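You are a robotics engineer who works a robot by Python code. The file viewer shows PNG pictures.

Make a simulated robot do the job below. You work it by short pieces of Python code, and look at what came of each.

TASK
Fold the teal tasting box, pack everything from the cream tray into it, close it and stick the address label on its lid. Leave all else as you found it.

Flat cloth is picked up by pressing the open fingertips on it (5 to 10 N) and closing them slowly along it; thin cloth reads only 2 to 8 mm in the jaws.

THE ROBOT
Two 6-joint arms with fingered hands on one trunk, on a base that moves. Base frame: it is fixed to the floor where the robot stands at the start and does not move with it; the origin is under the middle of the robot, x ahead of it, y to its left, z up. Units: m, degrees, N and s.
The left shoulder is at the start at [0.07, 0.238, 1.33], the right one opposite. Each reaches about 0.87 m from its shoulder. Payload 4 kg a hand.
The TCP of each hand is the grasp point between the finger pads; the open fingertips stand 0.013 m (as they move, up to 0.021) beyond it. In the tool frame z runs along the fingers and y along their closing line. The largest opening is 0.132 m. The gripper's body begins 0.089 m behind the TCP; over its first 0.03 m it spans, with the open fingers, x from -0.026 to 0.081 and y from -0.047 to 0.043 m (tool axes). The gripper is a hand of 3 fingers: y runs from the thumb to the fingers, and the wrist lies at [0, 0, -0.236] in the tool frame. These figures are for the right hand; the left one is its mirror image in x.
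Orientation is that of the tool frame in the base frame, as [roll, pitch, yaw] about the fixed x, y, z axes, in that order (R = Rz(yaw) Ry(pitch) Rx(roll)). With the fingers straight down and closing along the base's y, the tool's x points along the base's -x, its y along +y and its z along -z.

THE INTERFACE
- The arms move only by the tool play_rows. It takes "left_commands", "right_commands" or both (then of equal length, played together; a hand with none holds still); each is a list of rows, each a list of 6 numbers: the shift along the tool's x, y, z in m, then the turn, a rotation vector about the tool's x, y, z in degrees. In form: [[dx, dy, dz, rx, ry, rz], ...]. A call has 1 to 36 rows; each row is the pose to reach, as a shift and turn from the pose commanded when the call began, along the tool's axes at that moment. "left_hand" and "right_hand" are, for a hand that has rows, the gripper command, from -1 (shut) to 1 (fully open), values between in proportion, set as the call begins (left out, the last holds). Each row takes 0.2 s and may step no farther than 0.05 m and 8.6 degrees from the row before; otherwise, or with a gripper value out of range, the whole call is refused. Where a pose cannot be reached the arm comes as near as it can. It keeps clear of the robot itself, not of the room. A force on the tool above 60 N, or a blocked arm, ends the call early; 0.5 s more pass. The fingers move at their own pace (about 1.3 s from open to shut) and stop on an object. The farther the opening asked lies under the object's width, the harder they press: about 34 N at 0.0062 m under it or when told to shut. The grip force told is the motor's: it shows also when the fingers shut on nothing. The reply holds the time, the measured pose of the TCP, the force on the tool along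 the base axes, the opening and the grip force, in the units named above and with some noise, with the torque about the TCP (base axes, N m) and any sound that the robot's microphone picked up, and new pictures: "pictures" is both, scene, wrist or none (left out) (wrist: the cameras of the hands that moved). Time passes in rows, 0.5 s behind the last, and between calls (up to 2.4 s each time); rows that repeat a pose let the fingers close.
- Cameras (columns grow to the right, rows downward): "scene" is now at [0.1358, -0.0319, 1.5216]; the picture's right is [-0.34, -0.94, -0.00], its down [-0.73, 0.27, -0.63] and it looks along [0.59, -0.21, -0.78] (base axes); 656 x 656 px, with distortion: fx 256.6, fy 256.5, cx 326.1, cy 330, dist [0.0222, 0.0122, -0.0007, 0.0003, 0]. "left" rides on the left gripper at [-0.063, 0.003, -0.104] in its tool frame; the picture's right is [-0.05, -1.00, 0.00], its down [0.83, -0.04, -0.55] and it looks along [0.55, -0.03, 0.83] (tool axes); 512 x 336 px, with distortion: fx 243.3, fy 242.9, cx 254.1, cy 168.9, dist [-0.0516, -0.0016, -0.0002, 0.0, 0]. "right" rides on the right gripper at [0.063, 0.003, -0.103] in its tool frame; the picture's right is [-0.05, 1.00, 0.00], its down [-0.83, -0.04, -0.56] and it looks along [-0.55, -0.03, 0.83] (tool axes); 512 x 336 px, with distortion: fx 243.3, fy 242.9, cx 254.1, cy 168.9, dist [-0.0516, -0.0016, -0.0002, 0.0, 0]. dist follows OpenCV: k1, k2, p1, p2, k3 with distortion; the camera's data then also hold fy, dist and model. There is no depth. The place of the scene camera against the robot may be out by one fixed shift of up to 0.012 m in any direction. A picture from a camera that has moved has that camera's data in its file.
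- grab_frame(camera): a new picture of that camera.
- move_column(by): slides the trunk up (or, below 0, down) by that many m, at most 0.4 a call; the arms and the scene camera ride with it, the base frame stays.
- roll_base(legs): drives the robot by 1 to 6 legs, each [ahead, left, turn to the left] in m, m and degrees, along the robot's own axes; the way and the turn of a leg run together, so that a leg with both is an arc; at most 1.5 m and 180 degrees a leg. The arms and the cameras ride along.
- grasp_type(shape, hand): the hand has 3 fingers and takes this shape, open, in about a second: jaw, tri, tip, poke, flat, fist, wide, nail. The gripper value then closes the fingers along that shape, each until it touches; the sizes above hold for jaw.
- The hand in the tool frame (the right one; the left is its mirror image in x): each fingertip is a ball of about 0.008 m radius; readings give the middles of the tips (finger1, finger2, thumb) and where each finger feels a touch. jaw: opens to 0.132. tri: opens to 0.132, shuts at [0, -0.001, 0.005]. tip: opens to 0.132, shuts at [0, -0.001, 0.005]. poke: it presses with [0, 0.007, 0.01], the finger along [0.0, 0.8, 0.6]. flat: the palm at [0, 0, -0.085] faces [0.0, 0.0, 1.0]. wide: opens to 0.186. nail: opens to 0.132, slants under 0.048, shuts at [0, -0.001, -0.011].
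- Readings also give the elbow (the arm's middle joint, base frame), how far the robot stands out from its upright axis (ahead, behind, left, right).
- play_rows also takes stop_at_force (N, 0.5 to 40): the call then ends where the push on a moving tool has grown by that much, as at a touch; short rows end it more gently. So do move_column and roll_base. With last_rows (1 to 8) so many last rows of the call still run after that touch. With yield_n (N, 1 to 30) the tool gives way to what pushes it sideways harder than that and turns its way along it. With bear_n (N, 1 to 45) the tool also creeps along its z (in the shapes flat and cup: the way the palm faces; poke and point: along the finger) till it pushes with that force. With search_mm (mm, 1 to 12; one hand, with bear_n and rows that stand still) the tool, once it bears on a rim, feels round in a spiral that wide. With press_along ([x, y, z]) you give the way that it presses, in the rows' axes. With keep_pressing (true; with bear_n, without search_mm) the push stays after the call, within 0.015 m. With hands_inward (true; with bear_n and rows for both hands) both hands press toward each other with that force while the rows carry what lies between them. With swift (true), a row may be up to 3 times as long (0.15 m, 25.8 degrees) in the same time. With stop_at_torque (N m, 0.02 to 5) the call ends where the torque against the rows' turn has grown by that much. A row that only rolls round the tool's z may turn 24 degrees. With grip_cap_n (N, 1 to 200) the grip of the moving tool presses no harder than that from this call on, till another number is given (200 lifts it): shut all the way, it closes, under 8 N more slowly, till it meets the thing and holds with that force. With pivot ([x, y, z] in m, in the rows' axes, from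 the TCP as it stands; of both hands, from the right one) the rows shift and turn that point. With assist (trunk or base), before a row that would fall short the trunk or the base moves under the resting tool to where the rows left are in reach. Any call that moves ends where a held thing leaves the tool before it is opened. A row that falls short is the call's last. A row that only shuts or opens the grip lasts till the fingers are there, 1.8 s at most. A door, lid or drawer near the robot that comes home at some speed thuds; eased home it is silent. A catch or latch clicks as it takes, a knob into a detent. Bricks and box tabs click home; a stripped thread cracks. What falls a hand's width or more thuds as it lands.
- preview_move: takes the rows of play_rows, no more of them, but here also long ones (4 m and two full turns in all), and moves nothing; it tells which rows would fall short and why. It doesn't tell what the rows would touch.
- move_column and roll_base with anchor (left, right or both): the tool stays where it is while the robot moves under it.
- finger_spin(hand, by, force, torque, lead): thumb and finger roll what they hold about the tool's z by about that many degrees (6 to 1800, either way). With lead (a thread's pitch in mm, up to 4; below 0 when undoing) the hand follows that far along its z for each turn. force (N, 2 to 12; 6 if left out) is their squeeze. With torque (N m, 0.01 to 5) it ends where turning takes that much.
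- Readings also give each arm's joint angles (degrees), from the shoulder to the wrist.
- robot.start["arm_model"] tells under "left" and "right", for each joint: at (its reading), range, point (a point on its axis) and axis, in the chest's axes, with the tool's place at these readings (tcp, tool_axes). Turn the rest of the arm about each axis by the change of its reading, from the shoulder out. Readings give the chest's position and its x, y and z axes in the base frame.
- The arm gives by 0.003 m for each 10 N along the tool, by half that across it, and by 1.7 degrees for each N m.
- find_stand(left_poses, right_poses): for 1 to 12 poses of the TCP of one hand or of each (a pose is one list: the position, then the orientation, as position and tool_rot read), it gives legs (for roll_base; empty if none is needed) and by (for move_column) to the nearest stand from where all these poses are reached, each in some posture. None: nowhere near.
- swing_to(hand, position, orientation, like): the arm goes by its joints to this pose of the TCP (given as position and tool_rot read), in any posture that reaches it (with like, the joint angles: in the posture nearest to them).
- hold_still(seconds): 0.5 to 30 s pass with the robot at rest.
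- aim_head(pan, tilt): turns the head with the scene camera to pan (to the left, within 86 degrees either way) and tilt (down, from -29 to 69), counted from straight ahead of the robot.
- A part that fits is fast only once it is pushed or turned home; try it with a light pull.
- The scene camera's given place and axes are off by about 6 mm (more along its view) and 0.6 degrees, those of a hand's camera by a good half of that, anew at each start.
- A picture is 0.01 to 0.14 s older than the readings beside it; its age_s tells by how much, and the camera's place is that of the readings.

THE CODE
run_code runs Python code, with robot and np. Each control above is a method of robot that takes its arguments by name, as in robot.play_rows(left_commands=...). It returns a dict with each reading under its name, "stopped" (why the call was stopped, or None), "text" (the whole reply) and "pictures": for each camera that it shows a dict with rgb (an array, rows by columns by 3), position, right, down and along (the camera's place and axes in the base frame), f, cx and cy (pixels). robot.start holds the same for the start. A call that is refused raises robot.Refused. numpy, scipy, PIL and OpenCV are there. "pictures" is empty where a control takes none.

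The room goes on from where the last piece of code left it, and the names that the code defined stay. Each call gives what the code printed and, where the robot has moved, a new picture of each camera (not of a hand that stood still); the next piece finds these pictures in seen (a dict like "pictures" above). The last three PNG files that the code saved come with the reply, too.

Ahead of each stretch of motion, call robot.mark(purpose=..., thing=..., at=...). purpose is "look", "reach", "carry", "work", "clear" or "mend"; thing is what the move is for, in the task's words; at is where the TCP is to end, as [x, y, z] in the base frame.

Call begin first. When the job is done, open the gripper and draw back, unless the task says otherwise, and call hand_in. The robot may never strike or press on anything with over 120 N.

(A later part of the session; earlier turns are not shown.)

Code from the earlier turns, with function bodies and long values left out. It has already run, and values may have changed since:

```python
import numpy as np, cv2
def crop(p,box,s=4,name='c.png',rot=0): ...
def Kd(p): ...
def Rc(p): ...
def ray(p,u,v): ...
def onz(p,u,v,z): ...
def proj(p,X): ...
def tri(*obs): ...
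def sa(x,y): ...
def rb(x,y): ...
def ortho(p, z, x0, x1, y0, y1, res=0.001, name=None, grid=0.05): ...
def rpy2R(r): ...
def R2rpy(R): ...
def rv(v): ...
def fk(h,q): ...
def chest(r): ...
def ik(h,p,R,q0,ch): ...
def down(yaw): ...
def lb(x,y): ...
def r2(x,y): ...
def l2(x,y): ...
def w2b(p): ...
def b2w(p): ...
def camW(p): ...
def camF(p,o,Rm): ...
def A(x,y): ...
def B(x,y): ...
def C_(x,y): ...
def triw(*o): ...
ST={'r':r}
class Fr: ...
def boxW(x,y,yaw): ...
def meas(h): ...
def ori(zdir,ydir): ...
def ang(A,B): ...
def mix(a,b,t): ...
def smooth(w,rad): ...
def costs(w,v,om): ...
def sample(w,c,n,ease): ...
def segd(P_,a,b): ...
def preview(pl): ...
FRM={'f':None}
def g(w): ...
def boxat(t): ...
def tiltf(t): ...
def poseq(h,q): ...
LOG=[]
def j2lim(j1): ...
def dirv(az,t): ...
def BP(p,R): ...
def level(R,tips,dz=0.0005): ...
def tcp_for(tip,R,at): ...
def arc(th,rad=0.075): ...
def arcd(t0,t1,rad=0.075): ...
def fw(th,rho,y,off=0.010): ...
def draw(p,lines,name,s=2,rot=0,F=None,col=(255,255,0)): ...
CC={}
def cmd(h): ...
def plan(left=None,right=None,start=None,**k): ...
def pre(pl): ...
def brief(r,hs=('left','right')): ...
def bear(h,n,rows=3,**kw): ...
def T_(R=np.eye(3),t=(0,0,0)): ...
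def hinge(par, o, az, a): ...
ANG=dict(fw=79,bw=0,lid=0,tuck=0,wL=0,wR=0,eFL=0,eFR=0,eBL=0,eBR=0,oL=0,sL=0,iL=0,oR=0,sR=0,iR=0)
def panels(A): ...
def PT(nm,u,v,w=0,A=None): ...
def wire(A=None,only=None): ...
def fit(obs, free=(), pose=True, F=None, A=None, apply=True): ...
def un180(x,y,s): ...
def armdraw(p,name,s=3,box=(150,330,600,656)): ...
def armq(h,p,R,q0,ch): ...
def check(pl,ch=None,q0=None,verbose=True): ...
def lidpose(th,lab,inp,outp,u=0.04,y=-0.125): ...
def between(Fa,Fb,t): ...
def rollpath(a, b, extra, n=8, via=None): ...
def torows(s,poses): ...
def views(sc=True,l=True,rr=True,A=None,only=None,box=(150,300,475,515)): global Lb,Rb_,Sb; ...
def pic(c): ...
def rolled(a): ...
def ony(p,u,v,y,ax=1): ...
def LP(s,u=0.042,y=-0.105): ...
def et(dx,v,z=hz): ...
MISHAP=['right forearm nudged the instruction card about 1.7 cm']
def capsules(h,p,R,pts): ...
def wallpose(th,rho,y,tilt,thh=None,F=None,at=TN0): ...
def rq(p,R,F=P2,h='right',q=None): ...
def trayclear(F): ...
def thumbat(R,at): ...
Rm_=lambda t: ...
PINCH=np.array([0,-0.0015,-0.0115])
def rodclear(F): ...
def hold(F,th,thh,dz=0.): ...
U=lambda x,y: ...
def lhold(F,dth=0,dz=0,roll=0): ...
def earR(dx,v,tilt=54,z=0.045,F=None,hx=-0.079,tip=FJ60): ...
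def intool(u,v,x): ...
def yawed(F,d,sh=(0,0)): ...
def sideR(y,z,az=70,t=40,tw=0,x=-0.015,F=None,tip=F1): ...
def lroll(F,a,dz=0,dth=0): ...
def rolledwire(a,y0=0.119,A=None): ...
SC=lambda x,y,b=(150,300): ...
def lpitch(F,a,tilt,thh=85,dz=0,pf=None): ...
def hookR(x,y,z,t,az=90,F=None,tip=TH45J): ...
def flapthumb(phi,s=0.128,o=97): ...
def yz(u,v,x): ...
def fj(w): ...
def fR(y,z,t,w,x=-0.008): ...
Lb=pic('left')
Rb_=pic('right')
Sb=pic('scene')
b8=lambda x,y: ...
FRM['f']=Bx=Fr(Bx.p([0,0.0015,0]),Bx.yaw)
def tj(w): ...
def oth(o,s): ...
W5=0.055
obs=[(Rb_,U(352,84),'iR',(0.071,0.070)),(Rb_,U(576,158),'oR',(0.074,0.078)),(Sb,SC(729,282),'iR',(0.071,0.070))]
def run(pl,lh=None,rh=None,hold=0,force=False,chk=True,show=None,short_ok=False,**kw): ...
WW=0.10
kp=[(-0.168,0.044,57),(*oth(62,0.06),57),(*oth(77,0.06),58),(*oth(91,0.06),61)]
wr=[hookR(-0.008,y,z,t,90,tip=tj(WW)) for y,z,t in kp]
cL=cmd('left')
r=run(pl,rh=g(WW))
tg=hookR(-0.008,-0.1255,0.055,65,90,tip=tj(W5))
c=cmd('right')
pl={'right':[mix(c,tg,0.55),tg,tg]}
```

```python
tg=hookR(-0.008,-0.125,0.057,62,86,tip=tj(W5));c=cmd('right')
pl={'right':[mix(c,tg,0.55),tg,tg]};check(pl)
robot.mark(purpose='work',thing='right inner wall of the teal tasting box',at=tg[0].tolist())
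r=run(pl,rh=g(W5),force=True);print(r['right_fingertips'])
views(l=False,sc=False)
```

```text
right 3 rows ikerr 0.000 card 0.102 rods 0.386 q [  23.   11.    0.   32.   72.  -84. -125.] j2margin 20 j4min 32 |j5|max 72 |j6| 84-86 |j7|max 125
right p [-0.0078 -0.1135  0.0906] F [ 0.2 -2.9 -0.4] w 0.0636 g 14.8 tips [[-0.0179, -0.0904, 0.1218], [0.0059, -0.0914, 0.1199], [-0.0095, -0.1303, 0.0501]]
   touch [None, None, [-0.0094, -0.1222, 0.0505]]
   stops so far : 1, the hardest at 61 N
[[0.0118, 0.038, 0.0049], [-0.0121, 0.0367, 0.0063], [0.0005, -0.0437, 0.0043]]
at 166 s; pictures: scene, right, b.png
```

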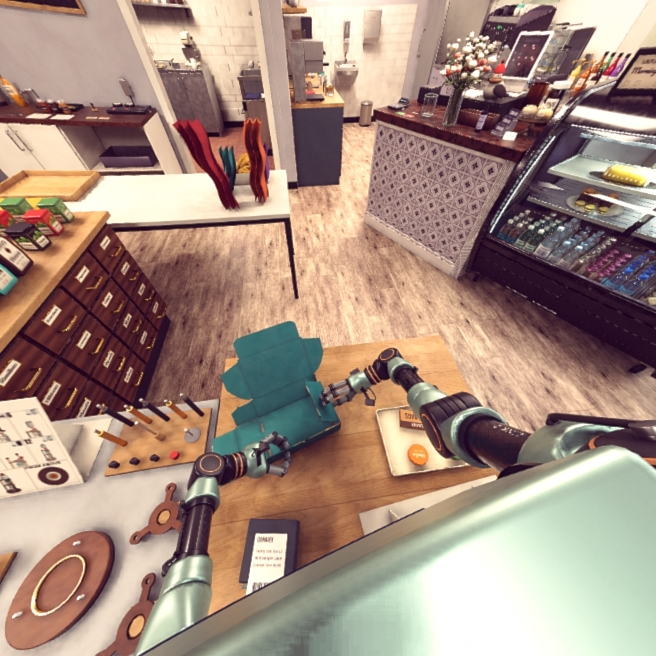

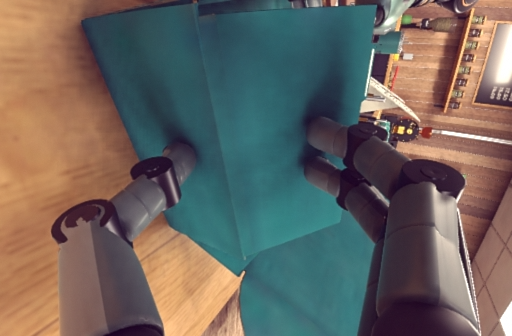

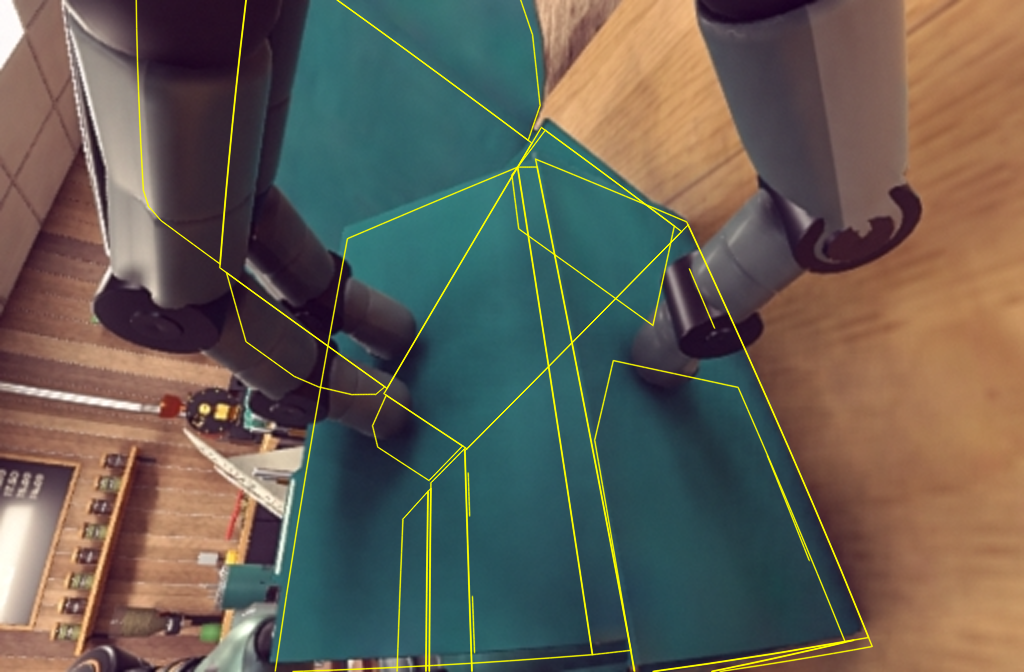

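```python
wr=[hookR(-0.008,y,z,t,az,tip=tj(W5)) for y,z,t,az in((-0.127,0.058,45,88),(-0.128,0.056,30,90),(-0.128,0.045,14,90))]
pl=plan(right=wr,v=0.016,om=6,rad=0.003);check(pl)
robot.mark(purpose='work',thing='right inner wall of the teal tasting box',at=wr[-1][0].tolist())
r=run(pl,show=('left','right'),force=True);print(r['right_fingertips'])
ANG.update(oR=90,sR=58,iR=58,bw=70)
views(box=(150,300,475,530))
```

```text
right 10 rows ikerr 0.000 card 0.041 rods 0.374 q [ 10.  -7.   0.  70.   7. -81. -95.] j2margin 3 j4min 39 |j5|max 69 |j6| 81-84 |j7|max 121
left p [-0.0732  0.0506  0.0501] F [1.9 1.7 6.8] w 0.0 g 30.2 tips [[-0.0701, 0.0532, 0.0667], [-0.0693, 0.0676, 0.0481], [-0.0848, 0.0603, 0.0563]]
   touch [[-0.0757, 0.0477, 0.0653], [-0.0751, 0.0616, 0.0459], [-0.0781, 0.0596, 0.0564]]
right p [-0.0063 -0.0922  0.0623] F [0.6 1.6 5.4] w 0.0546 g 0.0 tips [[-0.0183, -0.0568, 0.066], [0.0056, -0.0554, 0.0653], [-0.0061, -0.1275, 0.0489]]
   touch [[-0.0147, -0.0563, 0.0589], [0.0082, -0.0554, 0.0575], None]
   stops so far : 1, the hardest at 61 N
[[0.012, 0.0351, 0.0053], [-0.0119, 0.0363, 0.0064], [-0.0001, -0.0376, 0.0041]]
at 169 s; pictures: scene, right, a.png, b.png, c.png
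```

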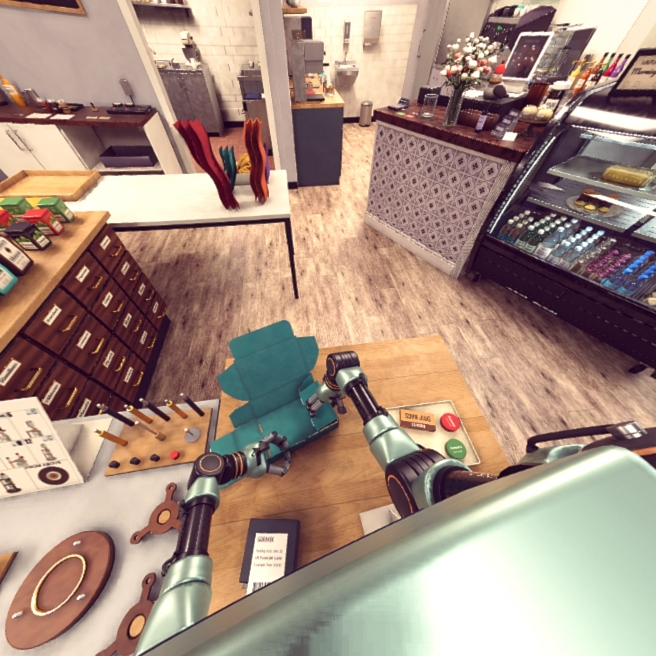

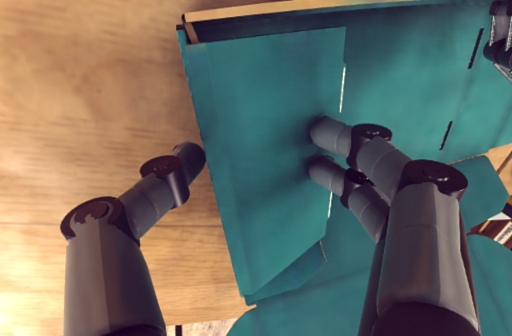

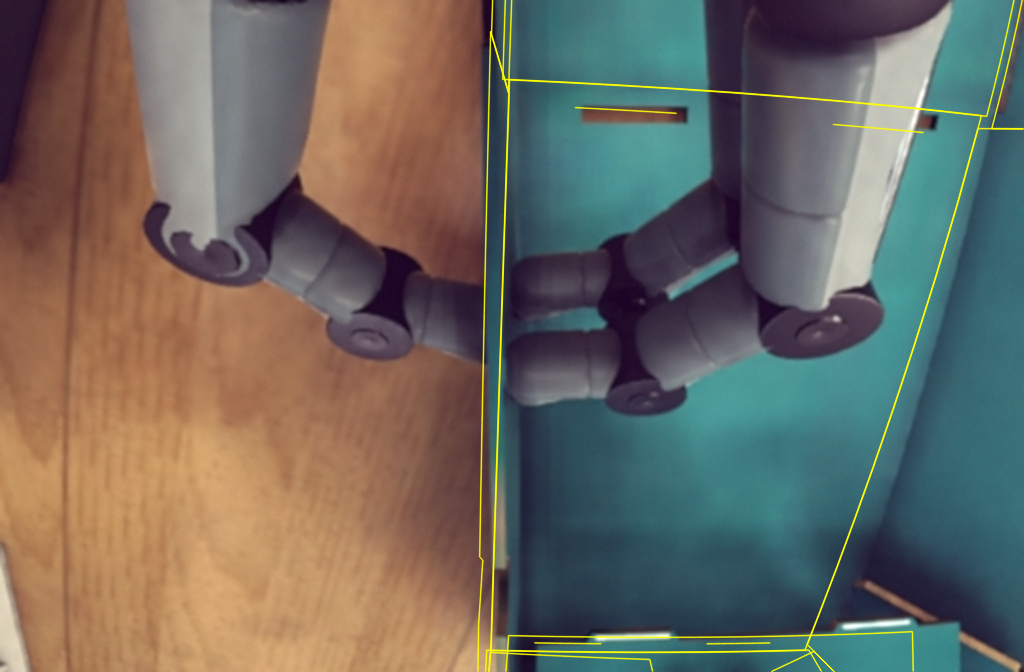

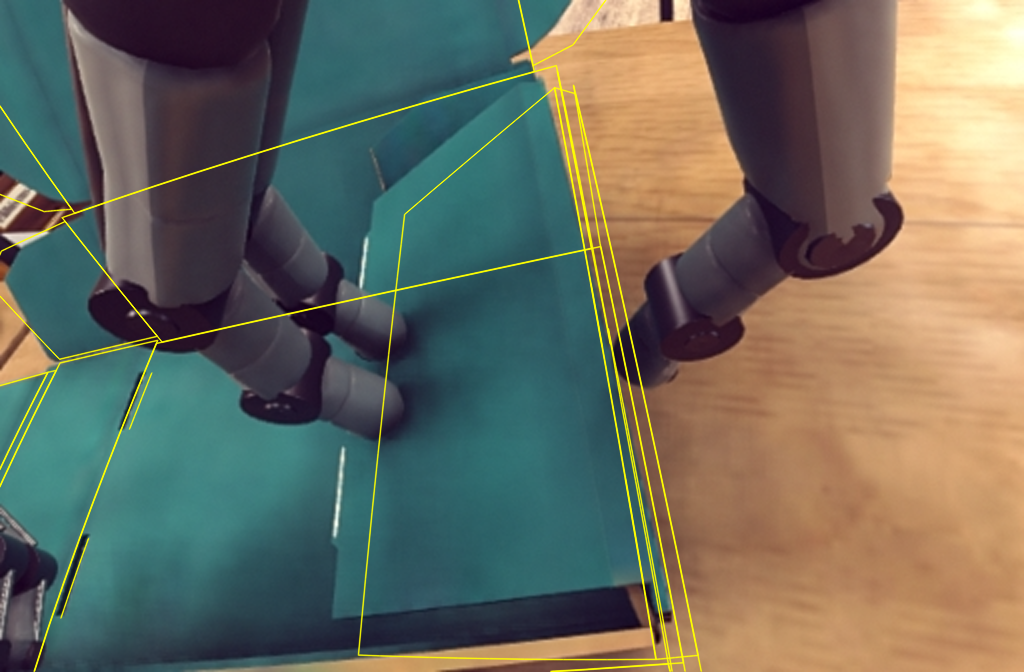

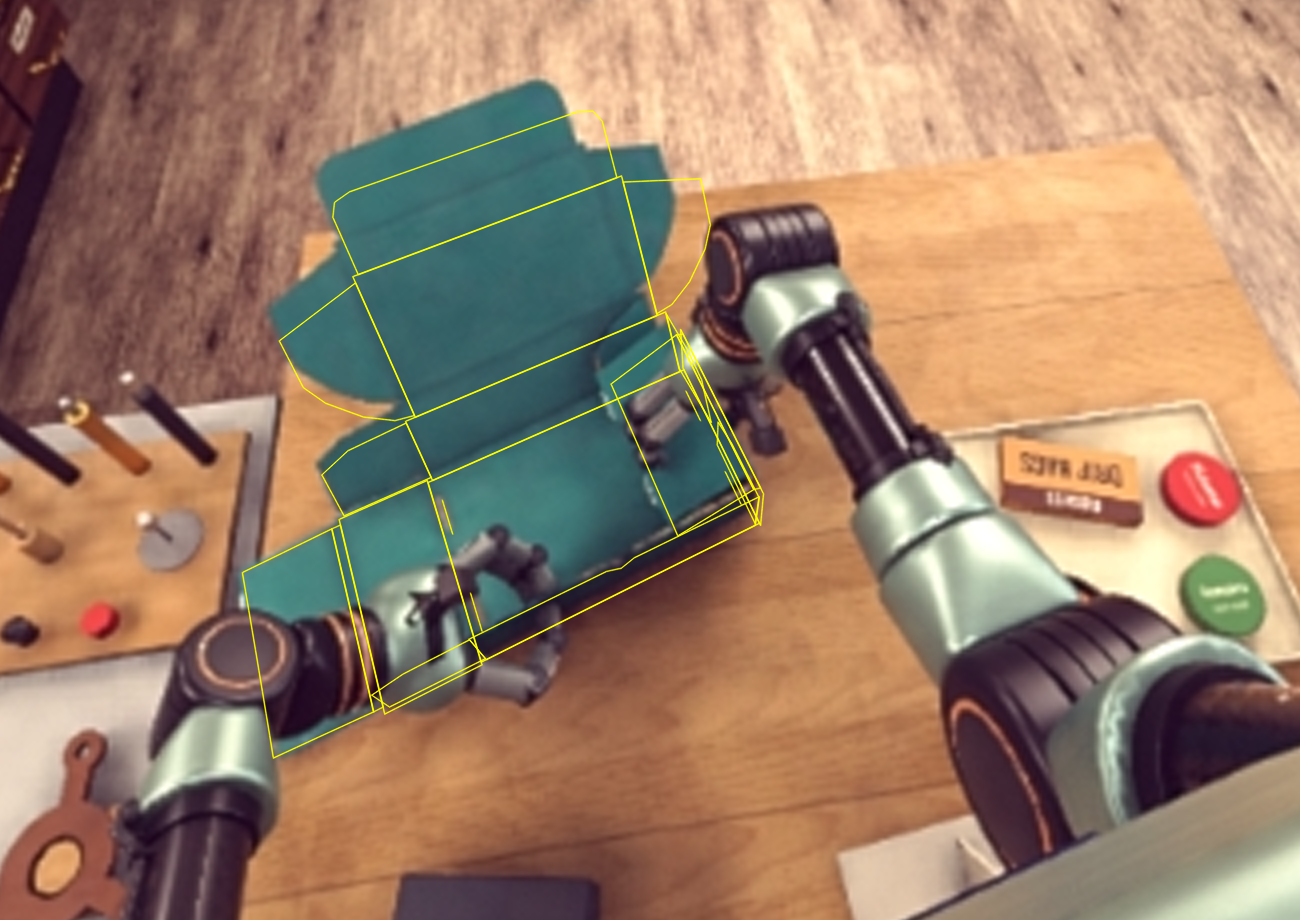

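```python
ANG.update(bw=61,eBR=135,oR=92,sR=55,iR=55)
obs=[(Lb,U(634,115),'base',(-0.040,0.112)),(Lb,U(936,122),'base',(0.056,0.112)),(Rb_,U(132,400),'base',(0.040,0.112)),(Rb_,U(72,576),'base',(-0.040,0.112)),
 (Rb_,U(333,618),'iR',(0.071,-0.070)),(Rb_,U(373,203),'iR',(0.071,0.070)),(Rb_,U(670,620),'oR',(0.074,-0.078)),(Rb_,U(541,80),'oR',(0.074,0.078)),(Lb,U(958,624),'iR',(0.071,0.070)),
 (Rb_,U(372,150),'eBR',(0.073,0.056)),(Lb,U(860,582),'eBR',(0.073,0.004)),(Rb_,U(655,628),'fw',(0.074,0.115)),(Sb,SC(657,145),'wR',(0.064,0.118+0.0)),(Sb,SC(270,315),'wL',(0.064,-0.118))]
print([PT(o[2],*o[3]).round(3) for o in obs[-2:]])
Bx=fit(obs[:-2],free=('oR','sR','eBR','bw','fw'))
views(box=(150,300,475,530))
```

```text
[array([ 0.173, -0.171,  0.169]), array([0.173, 0.171, 0.169])]
shift [0.0057 0.0035] dyaw 2.1 {'oR': np.float64(91.8), 'sR': np.float64(54.9), 'eBR': np.float64(152.4), 'bw': np.float64(49.1), 'fw': np.float64(87.8)} res px [5.4 3.3 2.  2.  2.1 2.3 0.4 1.6 2.6 5.1 3.1 2.4] W [0.4883 0.0698] 19.5
at 169 s; pictures: a.png, b.png, c.png
```

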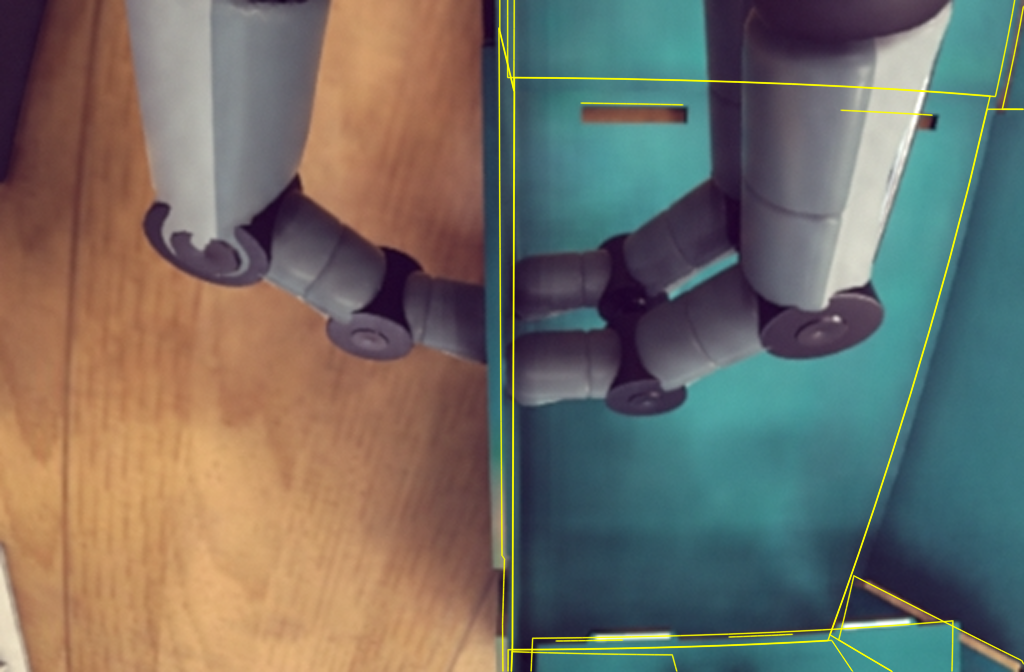

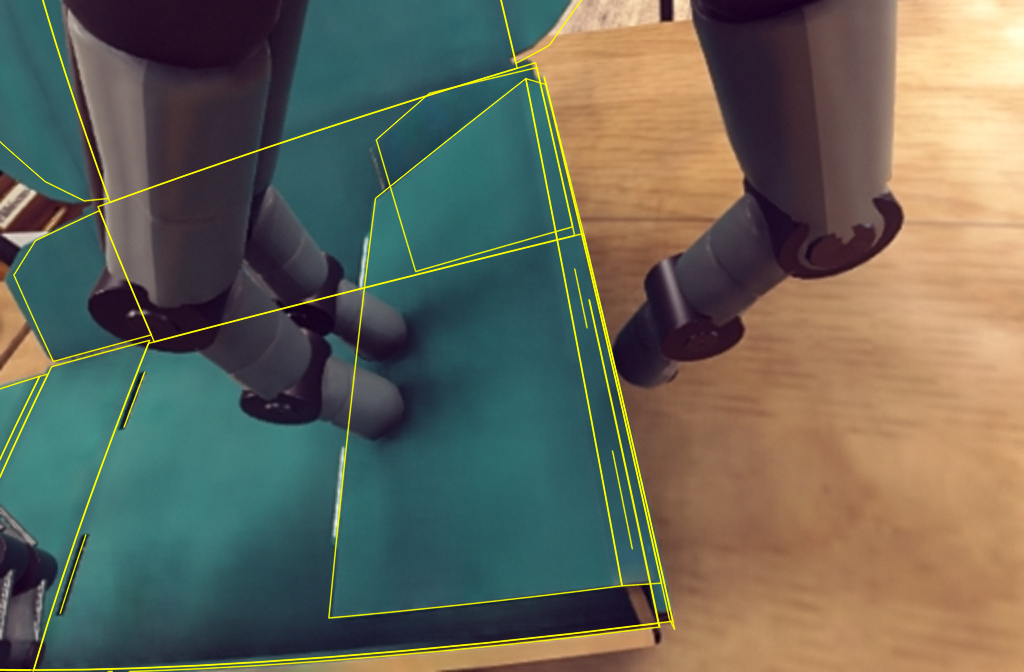

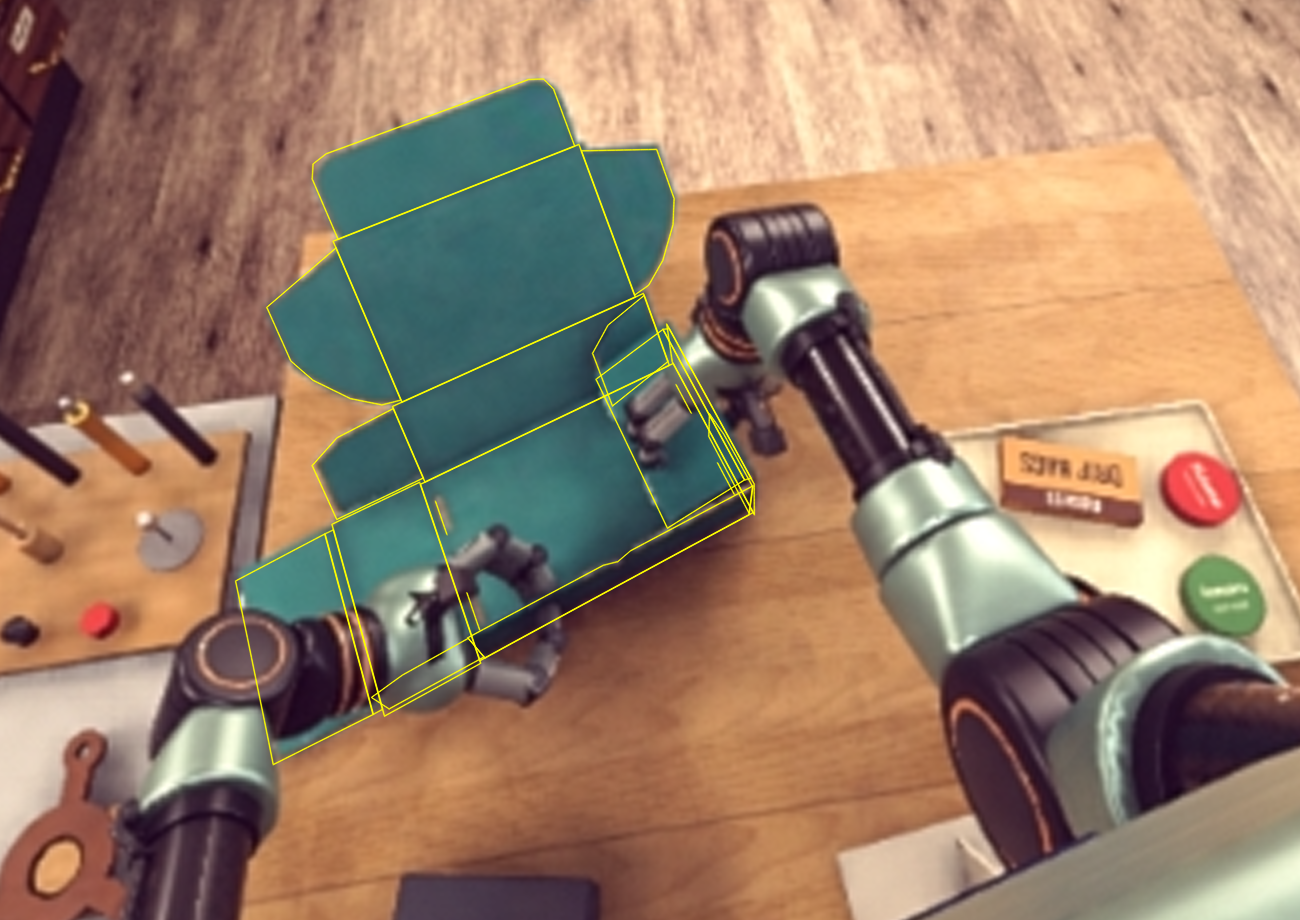

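```python
MISHAP.append('back right ear was wedged inward on the first roll-over; redone')
ch=chest(ST['r'])
def earL(th,be,s,a=0.046,rho=0.045,thh=None,beh=None,F=None,back=0,boff=0,dz=0):
    F=F or FRM['f']
    def fr(th,be):
        t=np.radians(th);b=np.radians(be);up=np.array([np.cos(t),0,np.sin(t)]);n=np.array([-np.sin(t),0,np.cos(t)]);Y=np.array([0,1.,0])
        return up,np.cos(b)*Y+np.sin(b)*n,np.cos(b)*n-np.sin(b)*Y
    up,e,n=fr(th,be);at=np.array([0.076,0.115,0.003])+rho*up+a*e
    up,e,n=fr(th if thh is None else thh,be if beh is None else beh);z=-(np.cos(np.radians(s))*up+np.sin(np.radians(s))*e);R=ori(z,-n)
    return F.p(tcp_for(PINCH,R,at)-back*z+boff*n+[0,0,dz]),F.R@R
def spun(F,d,pv,sh=(0,0)):
    pv=np.array([pv[0],pv[1],0]);F2=Fr(F.o,F.yaw+d);return Fr(F.o+F.p(pv)-F2.p(pv)+w2b([sh[0],sh[1],0])-w2b([0,0,0]),F.yaw+d)
cL=cmd('left');cR=cmd('right')
def moved(P,Fa,Fb): return Fb.p(Fa.inv(P[0])),Fb.R@Fa.R.T@P[1]
def fq(h,P,q=None):
    q,e,cd,rd,jm=armq(h,*P,ST['r'][h+'_joint angles'] if q is None else q,ch);return 'q %s e %.3f card %.3f rod %.3f jm %.0f'%(q.round(0),e,cd,rd,jm)
for d in(0,8,14):
    F=spun(Bx,d,(-0.01,-0.09));print('yaw',d,b2w(F.o)[:2],'L now',fq('left',moved(cL,Bx,F)),'\n    R',fq('right',moved(cR,Bx,F)))
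    for s in(45,60):
        print('   s',s,'grasp',fq('left',earL(55,20,s,thh=62,F=F)),'\n        end',fq('left',earL(86,30,s,thh=92,F=F)))
```

```text
yaw 0 [0.4883 0.0698] L now q [ -4.  -5.   0.  66.  54. -67. -21.] e 0.000 card 0.295 rod 0.212 jm 5 
    R q [ 10.  -7.   0.  70.   7. -81. -95.] e 0.000 card 0.041 rod 0.374 jm 2
   s 45 grasp q [ 39.   5.   0.  11.  51. -64.   7.] e 0.013 card 0.412 rod 0.030 jm 19 
        end q [  3.   3.   0.  64.  54. -47.   6.] e 0.000 card 0.345 rod 0.118 jm 12
   s 60 grasp q [ 35.   7.   0.  11.  70. -63.  -5.] e 0.016 card 0.412 rod 0.047 jm 20 
        end q [  5.   5.   0.  49.  87. -47. -24.] e 0.000 card 0.363 rod 0.121 jm 15
yaw 8 [0.4763 0.0661] L now q [-11.  -7.   0.  73.  53. -60. -17.] e 0.000 card 0.269 rod 0.258 jm 2 
    R q [  12.   -7.    0.   68.    7.  -83. -103.] e 0.000 card 0.049 rod 0.374 jm 3
   s 45 grasp q [ 21.   6.   0.  40.  53. -69.  21.] e 0.000 card 0.382 rod 0.072 jm 16 
        end q [ -7.   1.   0.  74.  50. -41.  14.] e 0.000 card 0.333 rod 0.149 jm 11
   s 60 grasp q [ 18.   8.   0.  36.  73. -64.   6.] e 0.000 card 0.390 rod 0.077 jm 18 
        end q [ -6.   4.   0.  62.  89. -39. -20.] e 0.000 card 0.352 rod 0.149 jm 14
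yaw 14 [0.4676 0.0622] L now q [-16. -10.   0.  76.  52. -54. -15.] e 0.000 card 0.249 rod 0.290 jm -1 
    R q [  13.   -7.    0.   66.    7.  -83. -109.] e 0.000 card 0.054 rod 0.375 jm 3
   s 45 grasp q [ 10.   7.   0.  55.  54. -68.  29.] e 0.000 card 0.374 rod 0.096 jm 16 
        end q [-13.  -1.   0.  80.  46. -36.  20.] e 0.000 card 0.320 rod 0.169 jm 9
   s 60 grasp q [  6.   9.   0.  52.  74. -59.  14.] e 0.000 card 0.383 rod 0.105 jm 18 
        end q [-13.   2.   0.  69.  90. -33. -20.] e 0.000 card 0.337 rod 0.168 jm 12
at 169 s; pictures: scene
```

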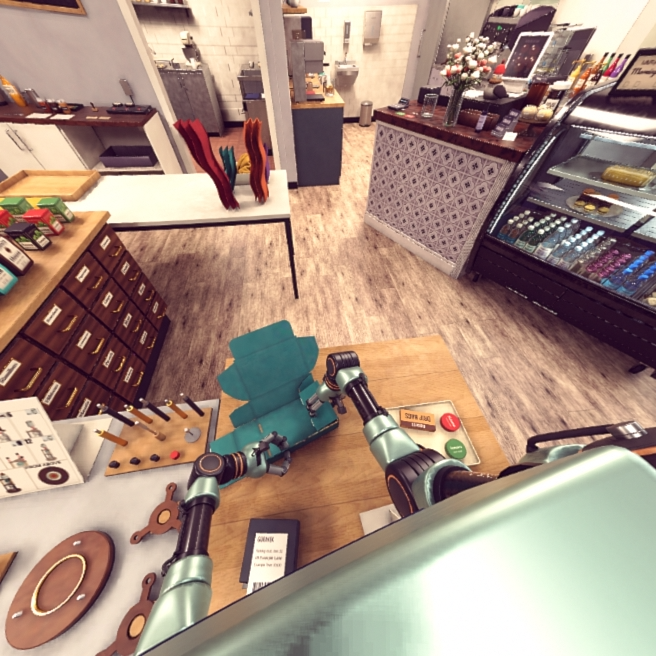

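```python
Fn=spun(Bx,8,(-0.01,-0.09))
pl={h:[moved(c,Bx,spun(Bx,8*t,(-0.01,-0.09))) for t in(0.2,0.55,0.85,1)] for h,c in(('left',cL),('right',cR))};check(pl)
robot.mark(purpose='mend',thing='teal tasting box (turn it so the back wall is in reach)',at=pl['left'][-1][0].tolist())
FRM['f']=Bx=Fn
r=run(pl,force=True)
views(box=(150,300,475,530))
```

```text
left 4 rows ikerr 0.000 card 0.269 rods 0.222 q [-11.  -7.   0.  73.  53. -60. -17.] j2margin 2 j4min 68 |j5|max 54 |j6| 60-65 |j7|max 20
right 4 rows ikerr 0.000 card 0.042 rods 0.374 q [  12.   -7.    0.   68.    7.  -83. -103.] j2margin 2 j4min 68 |j5|max 7 |j6| 81-83 |j7|max 103
left p [-0.0751  0.052   0.0478] F [4.2 2.1 8.4] w 0.0 g 30.4 tips [[-0.0719, 0.0544, 0.0644], [-0.0705, 0.0688, 0.0458], [-0.0863, 0.0621, 0.0539]]
   touch [[-0.0775, 0.0511, 0.0608], [-0.0765, 0.0655, 0.0414], [-0.0808, 0.06, 0.0539]]
right p [-0.0158 -0.096   0.0595] F [-0.6  0.3  2. ] w 0.0548 g 0.1 tips [[-0.0265, -0.0602, 0.0629], [-0.0022, -0.0612, 0.0628], [-0.017, -0.1314, 0.0464]]
   touch [[-0.0246, -0.0606, 0.0549], [-0.0035, -0.0653, 0.0562], [-0.0166, -0.1231, 0.0463]]
   stops so far : 1, the hardest at 61 N
at 170 s; pictures: scene, right, left, a.png, b.png, c.png
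```

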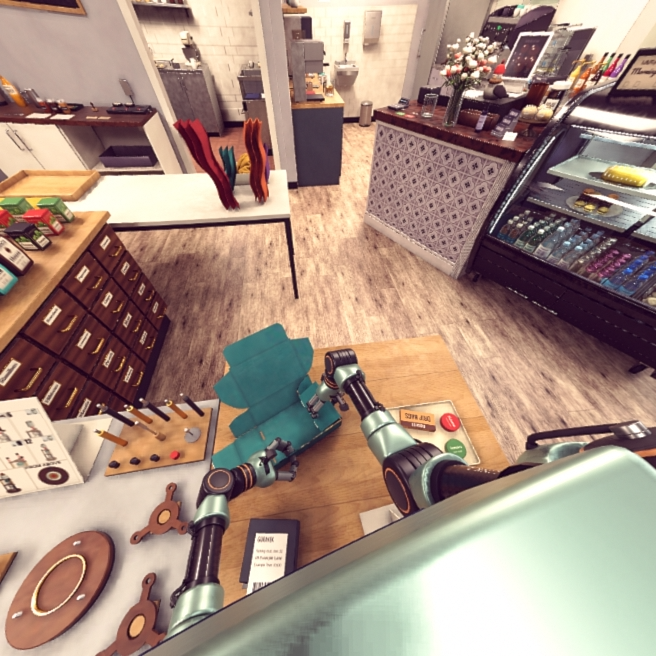

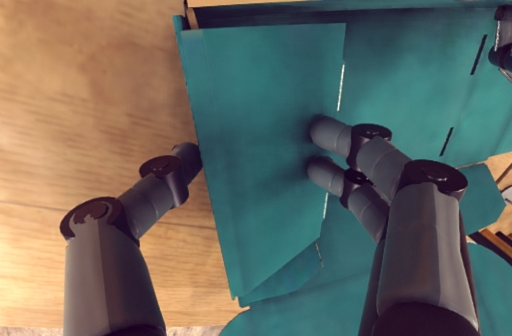

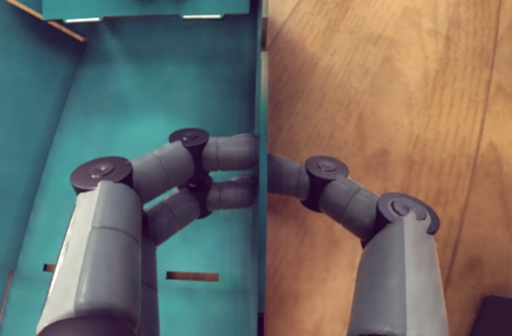

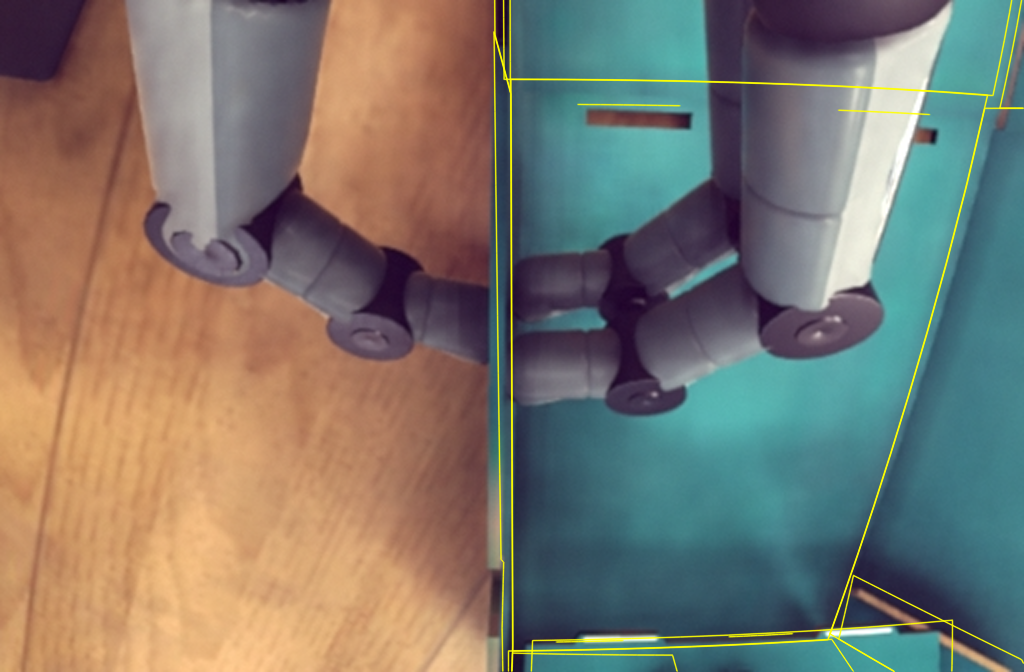

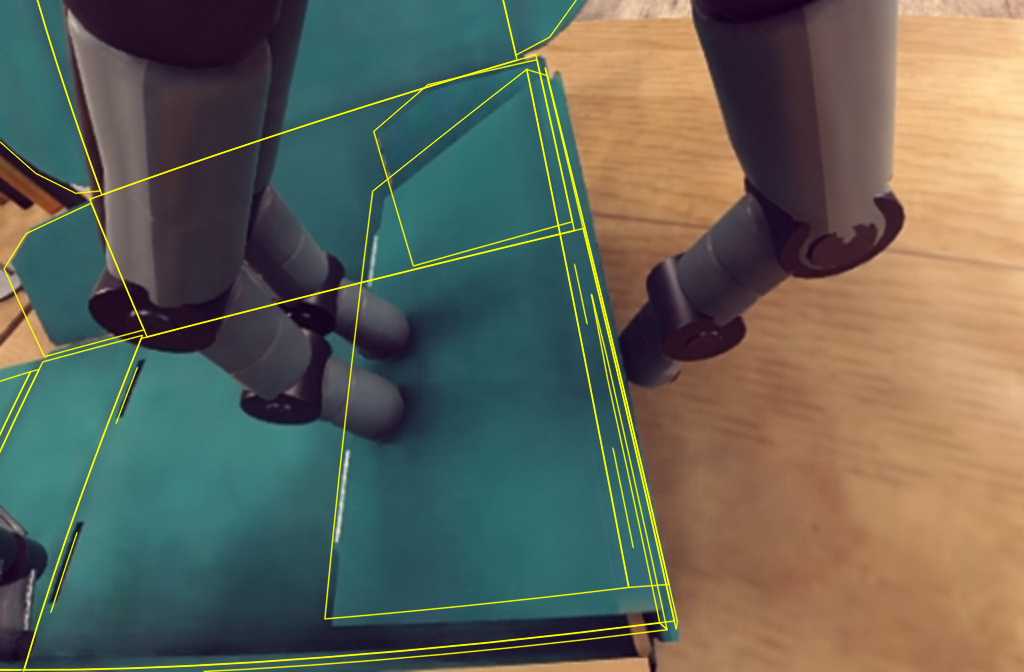

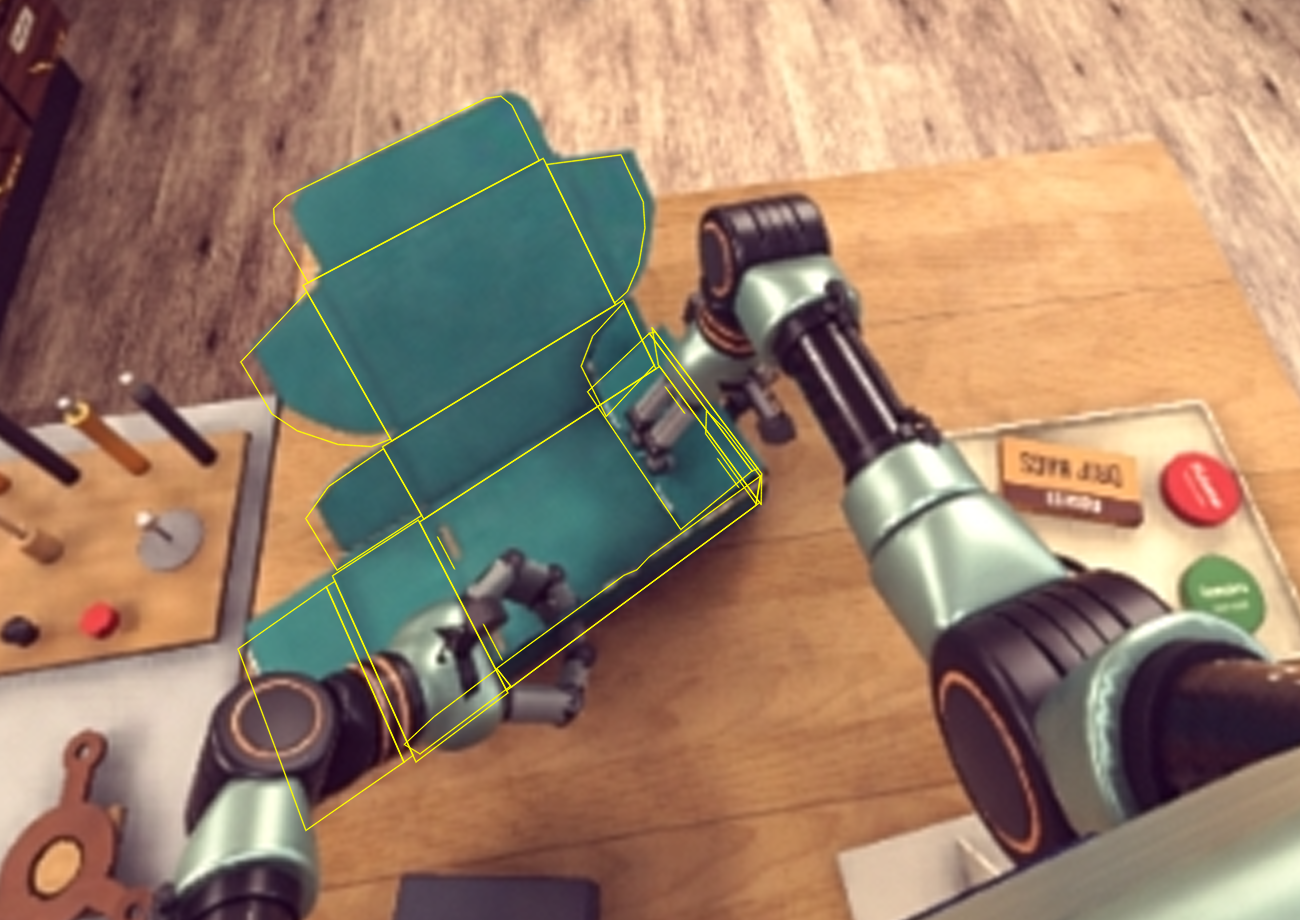

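```python
obs=[(Lb,U(639,119),'base',(-0.040,0.112)),(Lb,U(936,136),'base',(0.056,0.112)),(Rb_,U(80,523),'base',(-0.025,0.112)),
 (Rb_,U(335,625),'iR',(0.071,-0.070)),(Rb_,U(678,640),'oR',(0.074,-0.078)),(Rb_,U(560,72),'oR',(0.074,0.078)),(Lb,U(940,633),'iR',(0.071,0.070)),
 (Sb,SC(634,151),'wR',(0.064,0.118)),(Sb,SC(253,352),'wL',(0.064,-0.118)),(Rb_,U(50,347),'eBL',(0.073,-0.004))]
Bx=fit(obs,free=('oR','sR','bw'))
pm,Rm=meas('left')
def intoolL(u,v,x):
    o,d=ray(Lb,*U(u,v));o=Rm.T@(o-pm);d=Rm.T@d;return (o+d*(x-o[0])/d[0]).round(4)
print('43 thumb',intoolL(273,325,-0.009),intoolL(125,222,-0.012),'finger',intoolL(778,396,-0.021),intoolL(965,295,-0.024))
print('0 thumb',intoolL(370,335,-0.009),intoolL(205,252,-0.012),'finger',intoolL(648,398,-0.021),intoolL(822,328,-0.024))
```

```text
shift [ 0.0004 -0.0039] dyaw -1.5 {'oR': np.float64(93.2), 'sR': np.float64(55.0), 'bw': np.float64(51.3)} res px [1.7 1.5 3.9 1.1 2.  1.6 3.8 0.6 0.6 2.9] W [0.4784 0.0628] 25.9
43 thumb [-0.009  -0.0523 -0.0178] [-0.012  -0.0626 -0.0507] finger [-0.021   0.0526 -0.0184] [-0.024   0.0611 -0.0551]
0 thumb [-0.009  -0.0314 -0.0155] [-0.012  -0.0524 -0.044 ] finger [-0.021   0.0276 -0.0152] [-0.024   0.0459 -0.0461]
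at 170 s; pictures: none, as the robot has not moved
```

```python
def handpts(h,shape,w):
    I=lambda xs,ys: float(np.interp(w,xs,ys));t=w/2+0.0085
    if shape=='nail': ch_=[(t,I([0,.045,.06,.08],[-.0115,-.011,-.004,.005]),.008),(I([0,.043,.06,.132],[.029,.052,.054,.075]),-.017,.0105),(I([0,.043,.06,.132],[.049,.062,.064,.072]),I([0,.043],[-.045,-.052]),.013)]
    else: ch_=[(t,.005,.008),(I([0,.02,.06,.132],[.018,.027,.046,.074]),-.014,.0105),(I([0,.02,.06,.132],[.037,.043,.054,.072]),I([0,.06],[-.041,-.048]),.013)]
    ch_.append((.028,-.112,.015));P_=[];N_=[]
    for nm,x,s in(('f1',.012,1),('f2',-.012,1),('th',0,-1)):
        for k,(a,b) in enumerate(zip(ch_,ch_[1:])):
            for u in np.linspace(0,1,4 if k<2 else 7)[:-1]:
                v=np.array(a)*(1-u)+np.array(b)*u;P_.append([x,s*v[0],v[1],v[2]]);N_.append(nm+str(k)+('t' if k==0 and u==0 else ''))
    sx=1 if h=='right' else -1
    for nm,v in(('palm',[0,0,-.115,.03]),('body',[0,0,-.14,.043]),('body',[0,0,-.19,.04]),('wrist',[0,0,-.236,.045]),('cam',[sx*.068,0,-.11,.02])): P_.append(v);N_.append(nm)
    return np.array(P_),N_
def pdist(X,M,poly):
    L_=(X-M[:3,3])@M[:3,:3];c=np.array(poly,np.float32)*1000
    d=np.array([max(0,-cv2.pointPolygonTest(c,(float(u*1000),float(v*1000)),True))/1000 for u,v,_ in L_]);return np.hypot(d,L_[:,2])-0.001
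def clear(h,P,shape,w,A=None,F=None,thr=0.008,skip=()):
    F=F or FRM['f'];H,N_=handpts(h,shape,w);X=np.array([F.inv(P[0]+P[1]@v) for v in H[:,:3]]);out=[]
    for nm,(M,poly) in panels(A or ANG).items():
        if nm in skip: continue
        d=pdist(X,M,poly)-H[:,3];i=d.argmin()
        if d[i]<thr: out.append('%s-%s %.0f'%(nm,N_[i],d[i]*1000))
    d=X[:,2]-0.002-H[:,3];i=d.argmin()
    if d[i]<thr: out.append('table-%s %.0f'%(N_[i],d[i]*1000))
    return ', '.join(out)
def clears(pl,h,shape,w,**k):
    for i,P in enumerate(pl[h]):
        s=clear(h,P,shape,w,**k)
        if s: print('  row',i+1,s)
cL=cmd('left');mL=meas('left')
GE=earL(58,17,55,a=0.047,rho=0.047,thh=66,beh=15);GEp=earL(58,17,55,a=0.047,rho=0.047,thh=66,beh=15,back=0.05,boff=-0.006)
v1=(mL[0]-mL[1][:,2]*0.05+[0,0,0.022],cL[1]);v2=mix(v1,GEp,0.5);v2=(v2[0]+[0,0,0.012],v2[1])
pl=plan(left=[(mL[0]+[0,0,0.004],cL[1]),v1,v2,GEp,GE],v=0.03,om=7,rad=0.02);check(pl);print(pre(pl))
clears(pl,'left','nail',0.05,thr=0.012)
print('closed',clear('left',GE,'nail',0.002,A=dict(ANG,bw=58,eBL=17)))
print('end',clear('left',earL(87,20,55,a=0.047,rho=0.047,thh=92),'nail',0.002,A=dict(ANG,bw=87,eBL=20),thr=0.02))
```

```text
left 12 rows ikerr 0.000 card 0.271 rods 0.067 q [ 25.   8.   0.  26.  69. -66.  -1.] j2margin 3 j4min 26 |j5|max 69 |j6| 62-72 |j7|max 15
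[]
  row 10 eBL-f10t 11
  row 11 eBL-f20t 2
  row 12 eBL-f20t 5, table-f11 11
closed eBL-th0t -1
end eBL-th0t -1
at 170 s; pictures: scene
```

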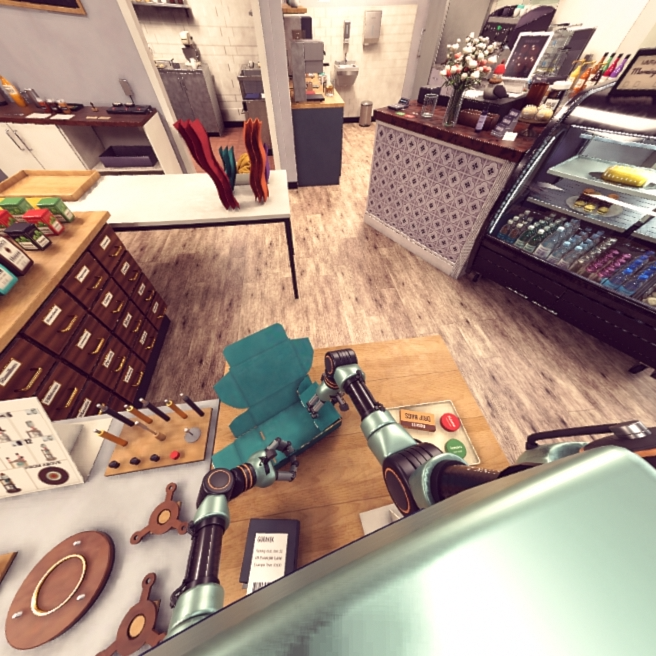

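```python
GEp=earL(58,17,55,a=0.047,rho=0.047,thh=66,beh=15,back=0.045,boff=-0.011)
v2=mix(v1,GEp,0.5);v2=(v2[0]+[0,0,0.012],v2[1])
pl=plan(left=[(mL[0]+[0,0,0.002],cL[1]),v1,v2,GEp],v=0.03,om=7,rad=0.02);check(pl)
pl['left']=[(mL[0],cL[1])]+pl['left']
clears(pl,'left','nail',0.058,thr=0.012)
robot.mark(purpose='reach',thing='back left ear of the teal tasting box',at=GE[0].tolist())
r=run(pl,lh=g(0.058),show=('left','right'),force=True)
views(box=(150,300,475,530))
```

```text
left 11 rows ikerr 0.000 card 0.272 rods 0.058 q [ 21.  12.   0.  36.  70. -72.   4.] j2margin 3 j4min 36 |j5|max 70 |j6| 62-72 |j7|max 15
  row 10 eBL-f10 7
  row 11 eBL-f10t 9
left p [0.1013 0.1887 0.065 ] F [0.4 0.5 0.2] w 0.0576 g 0.1 tips [[0.1387, 0.1942, 0.0617], [0.1274, 0.2081, 0.045], [0.0675, 0.1829, 0.0834]]
right p [-0.014  -0.0926  0.0593] F [-0.1 -0.2  1.5] w 0.0547 g 0.1 tips [[-0.0259, -0.0559, 0.0623], [-0.0015, -0.0566, 0.0624], [-0.0143, -0.1281, 0.0462]]
   touch [[-0.0245, -0.0569, 0.0541], [-0.0014, -0.059, 0.0551], [-0.0148, -0.119, 0.0465]]
   stops so far : 1, the hardest at 61 N
at 173 s; pictures: scene, left, a.png, b.png, c.png
```

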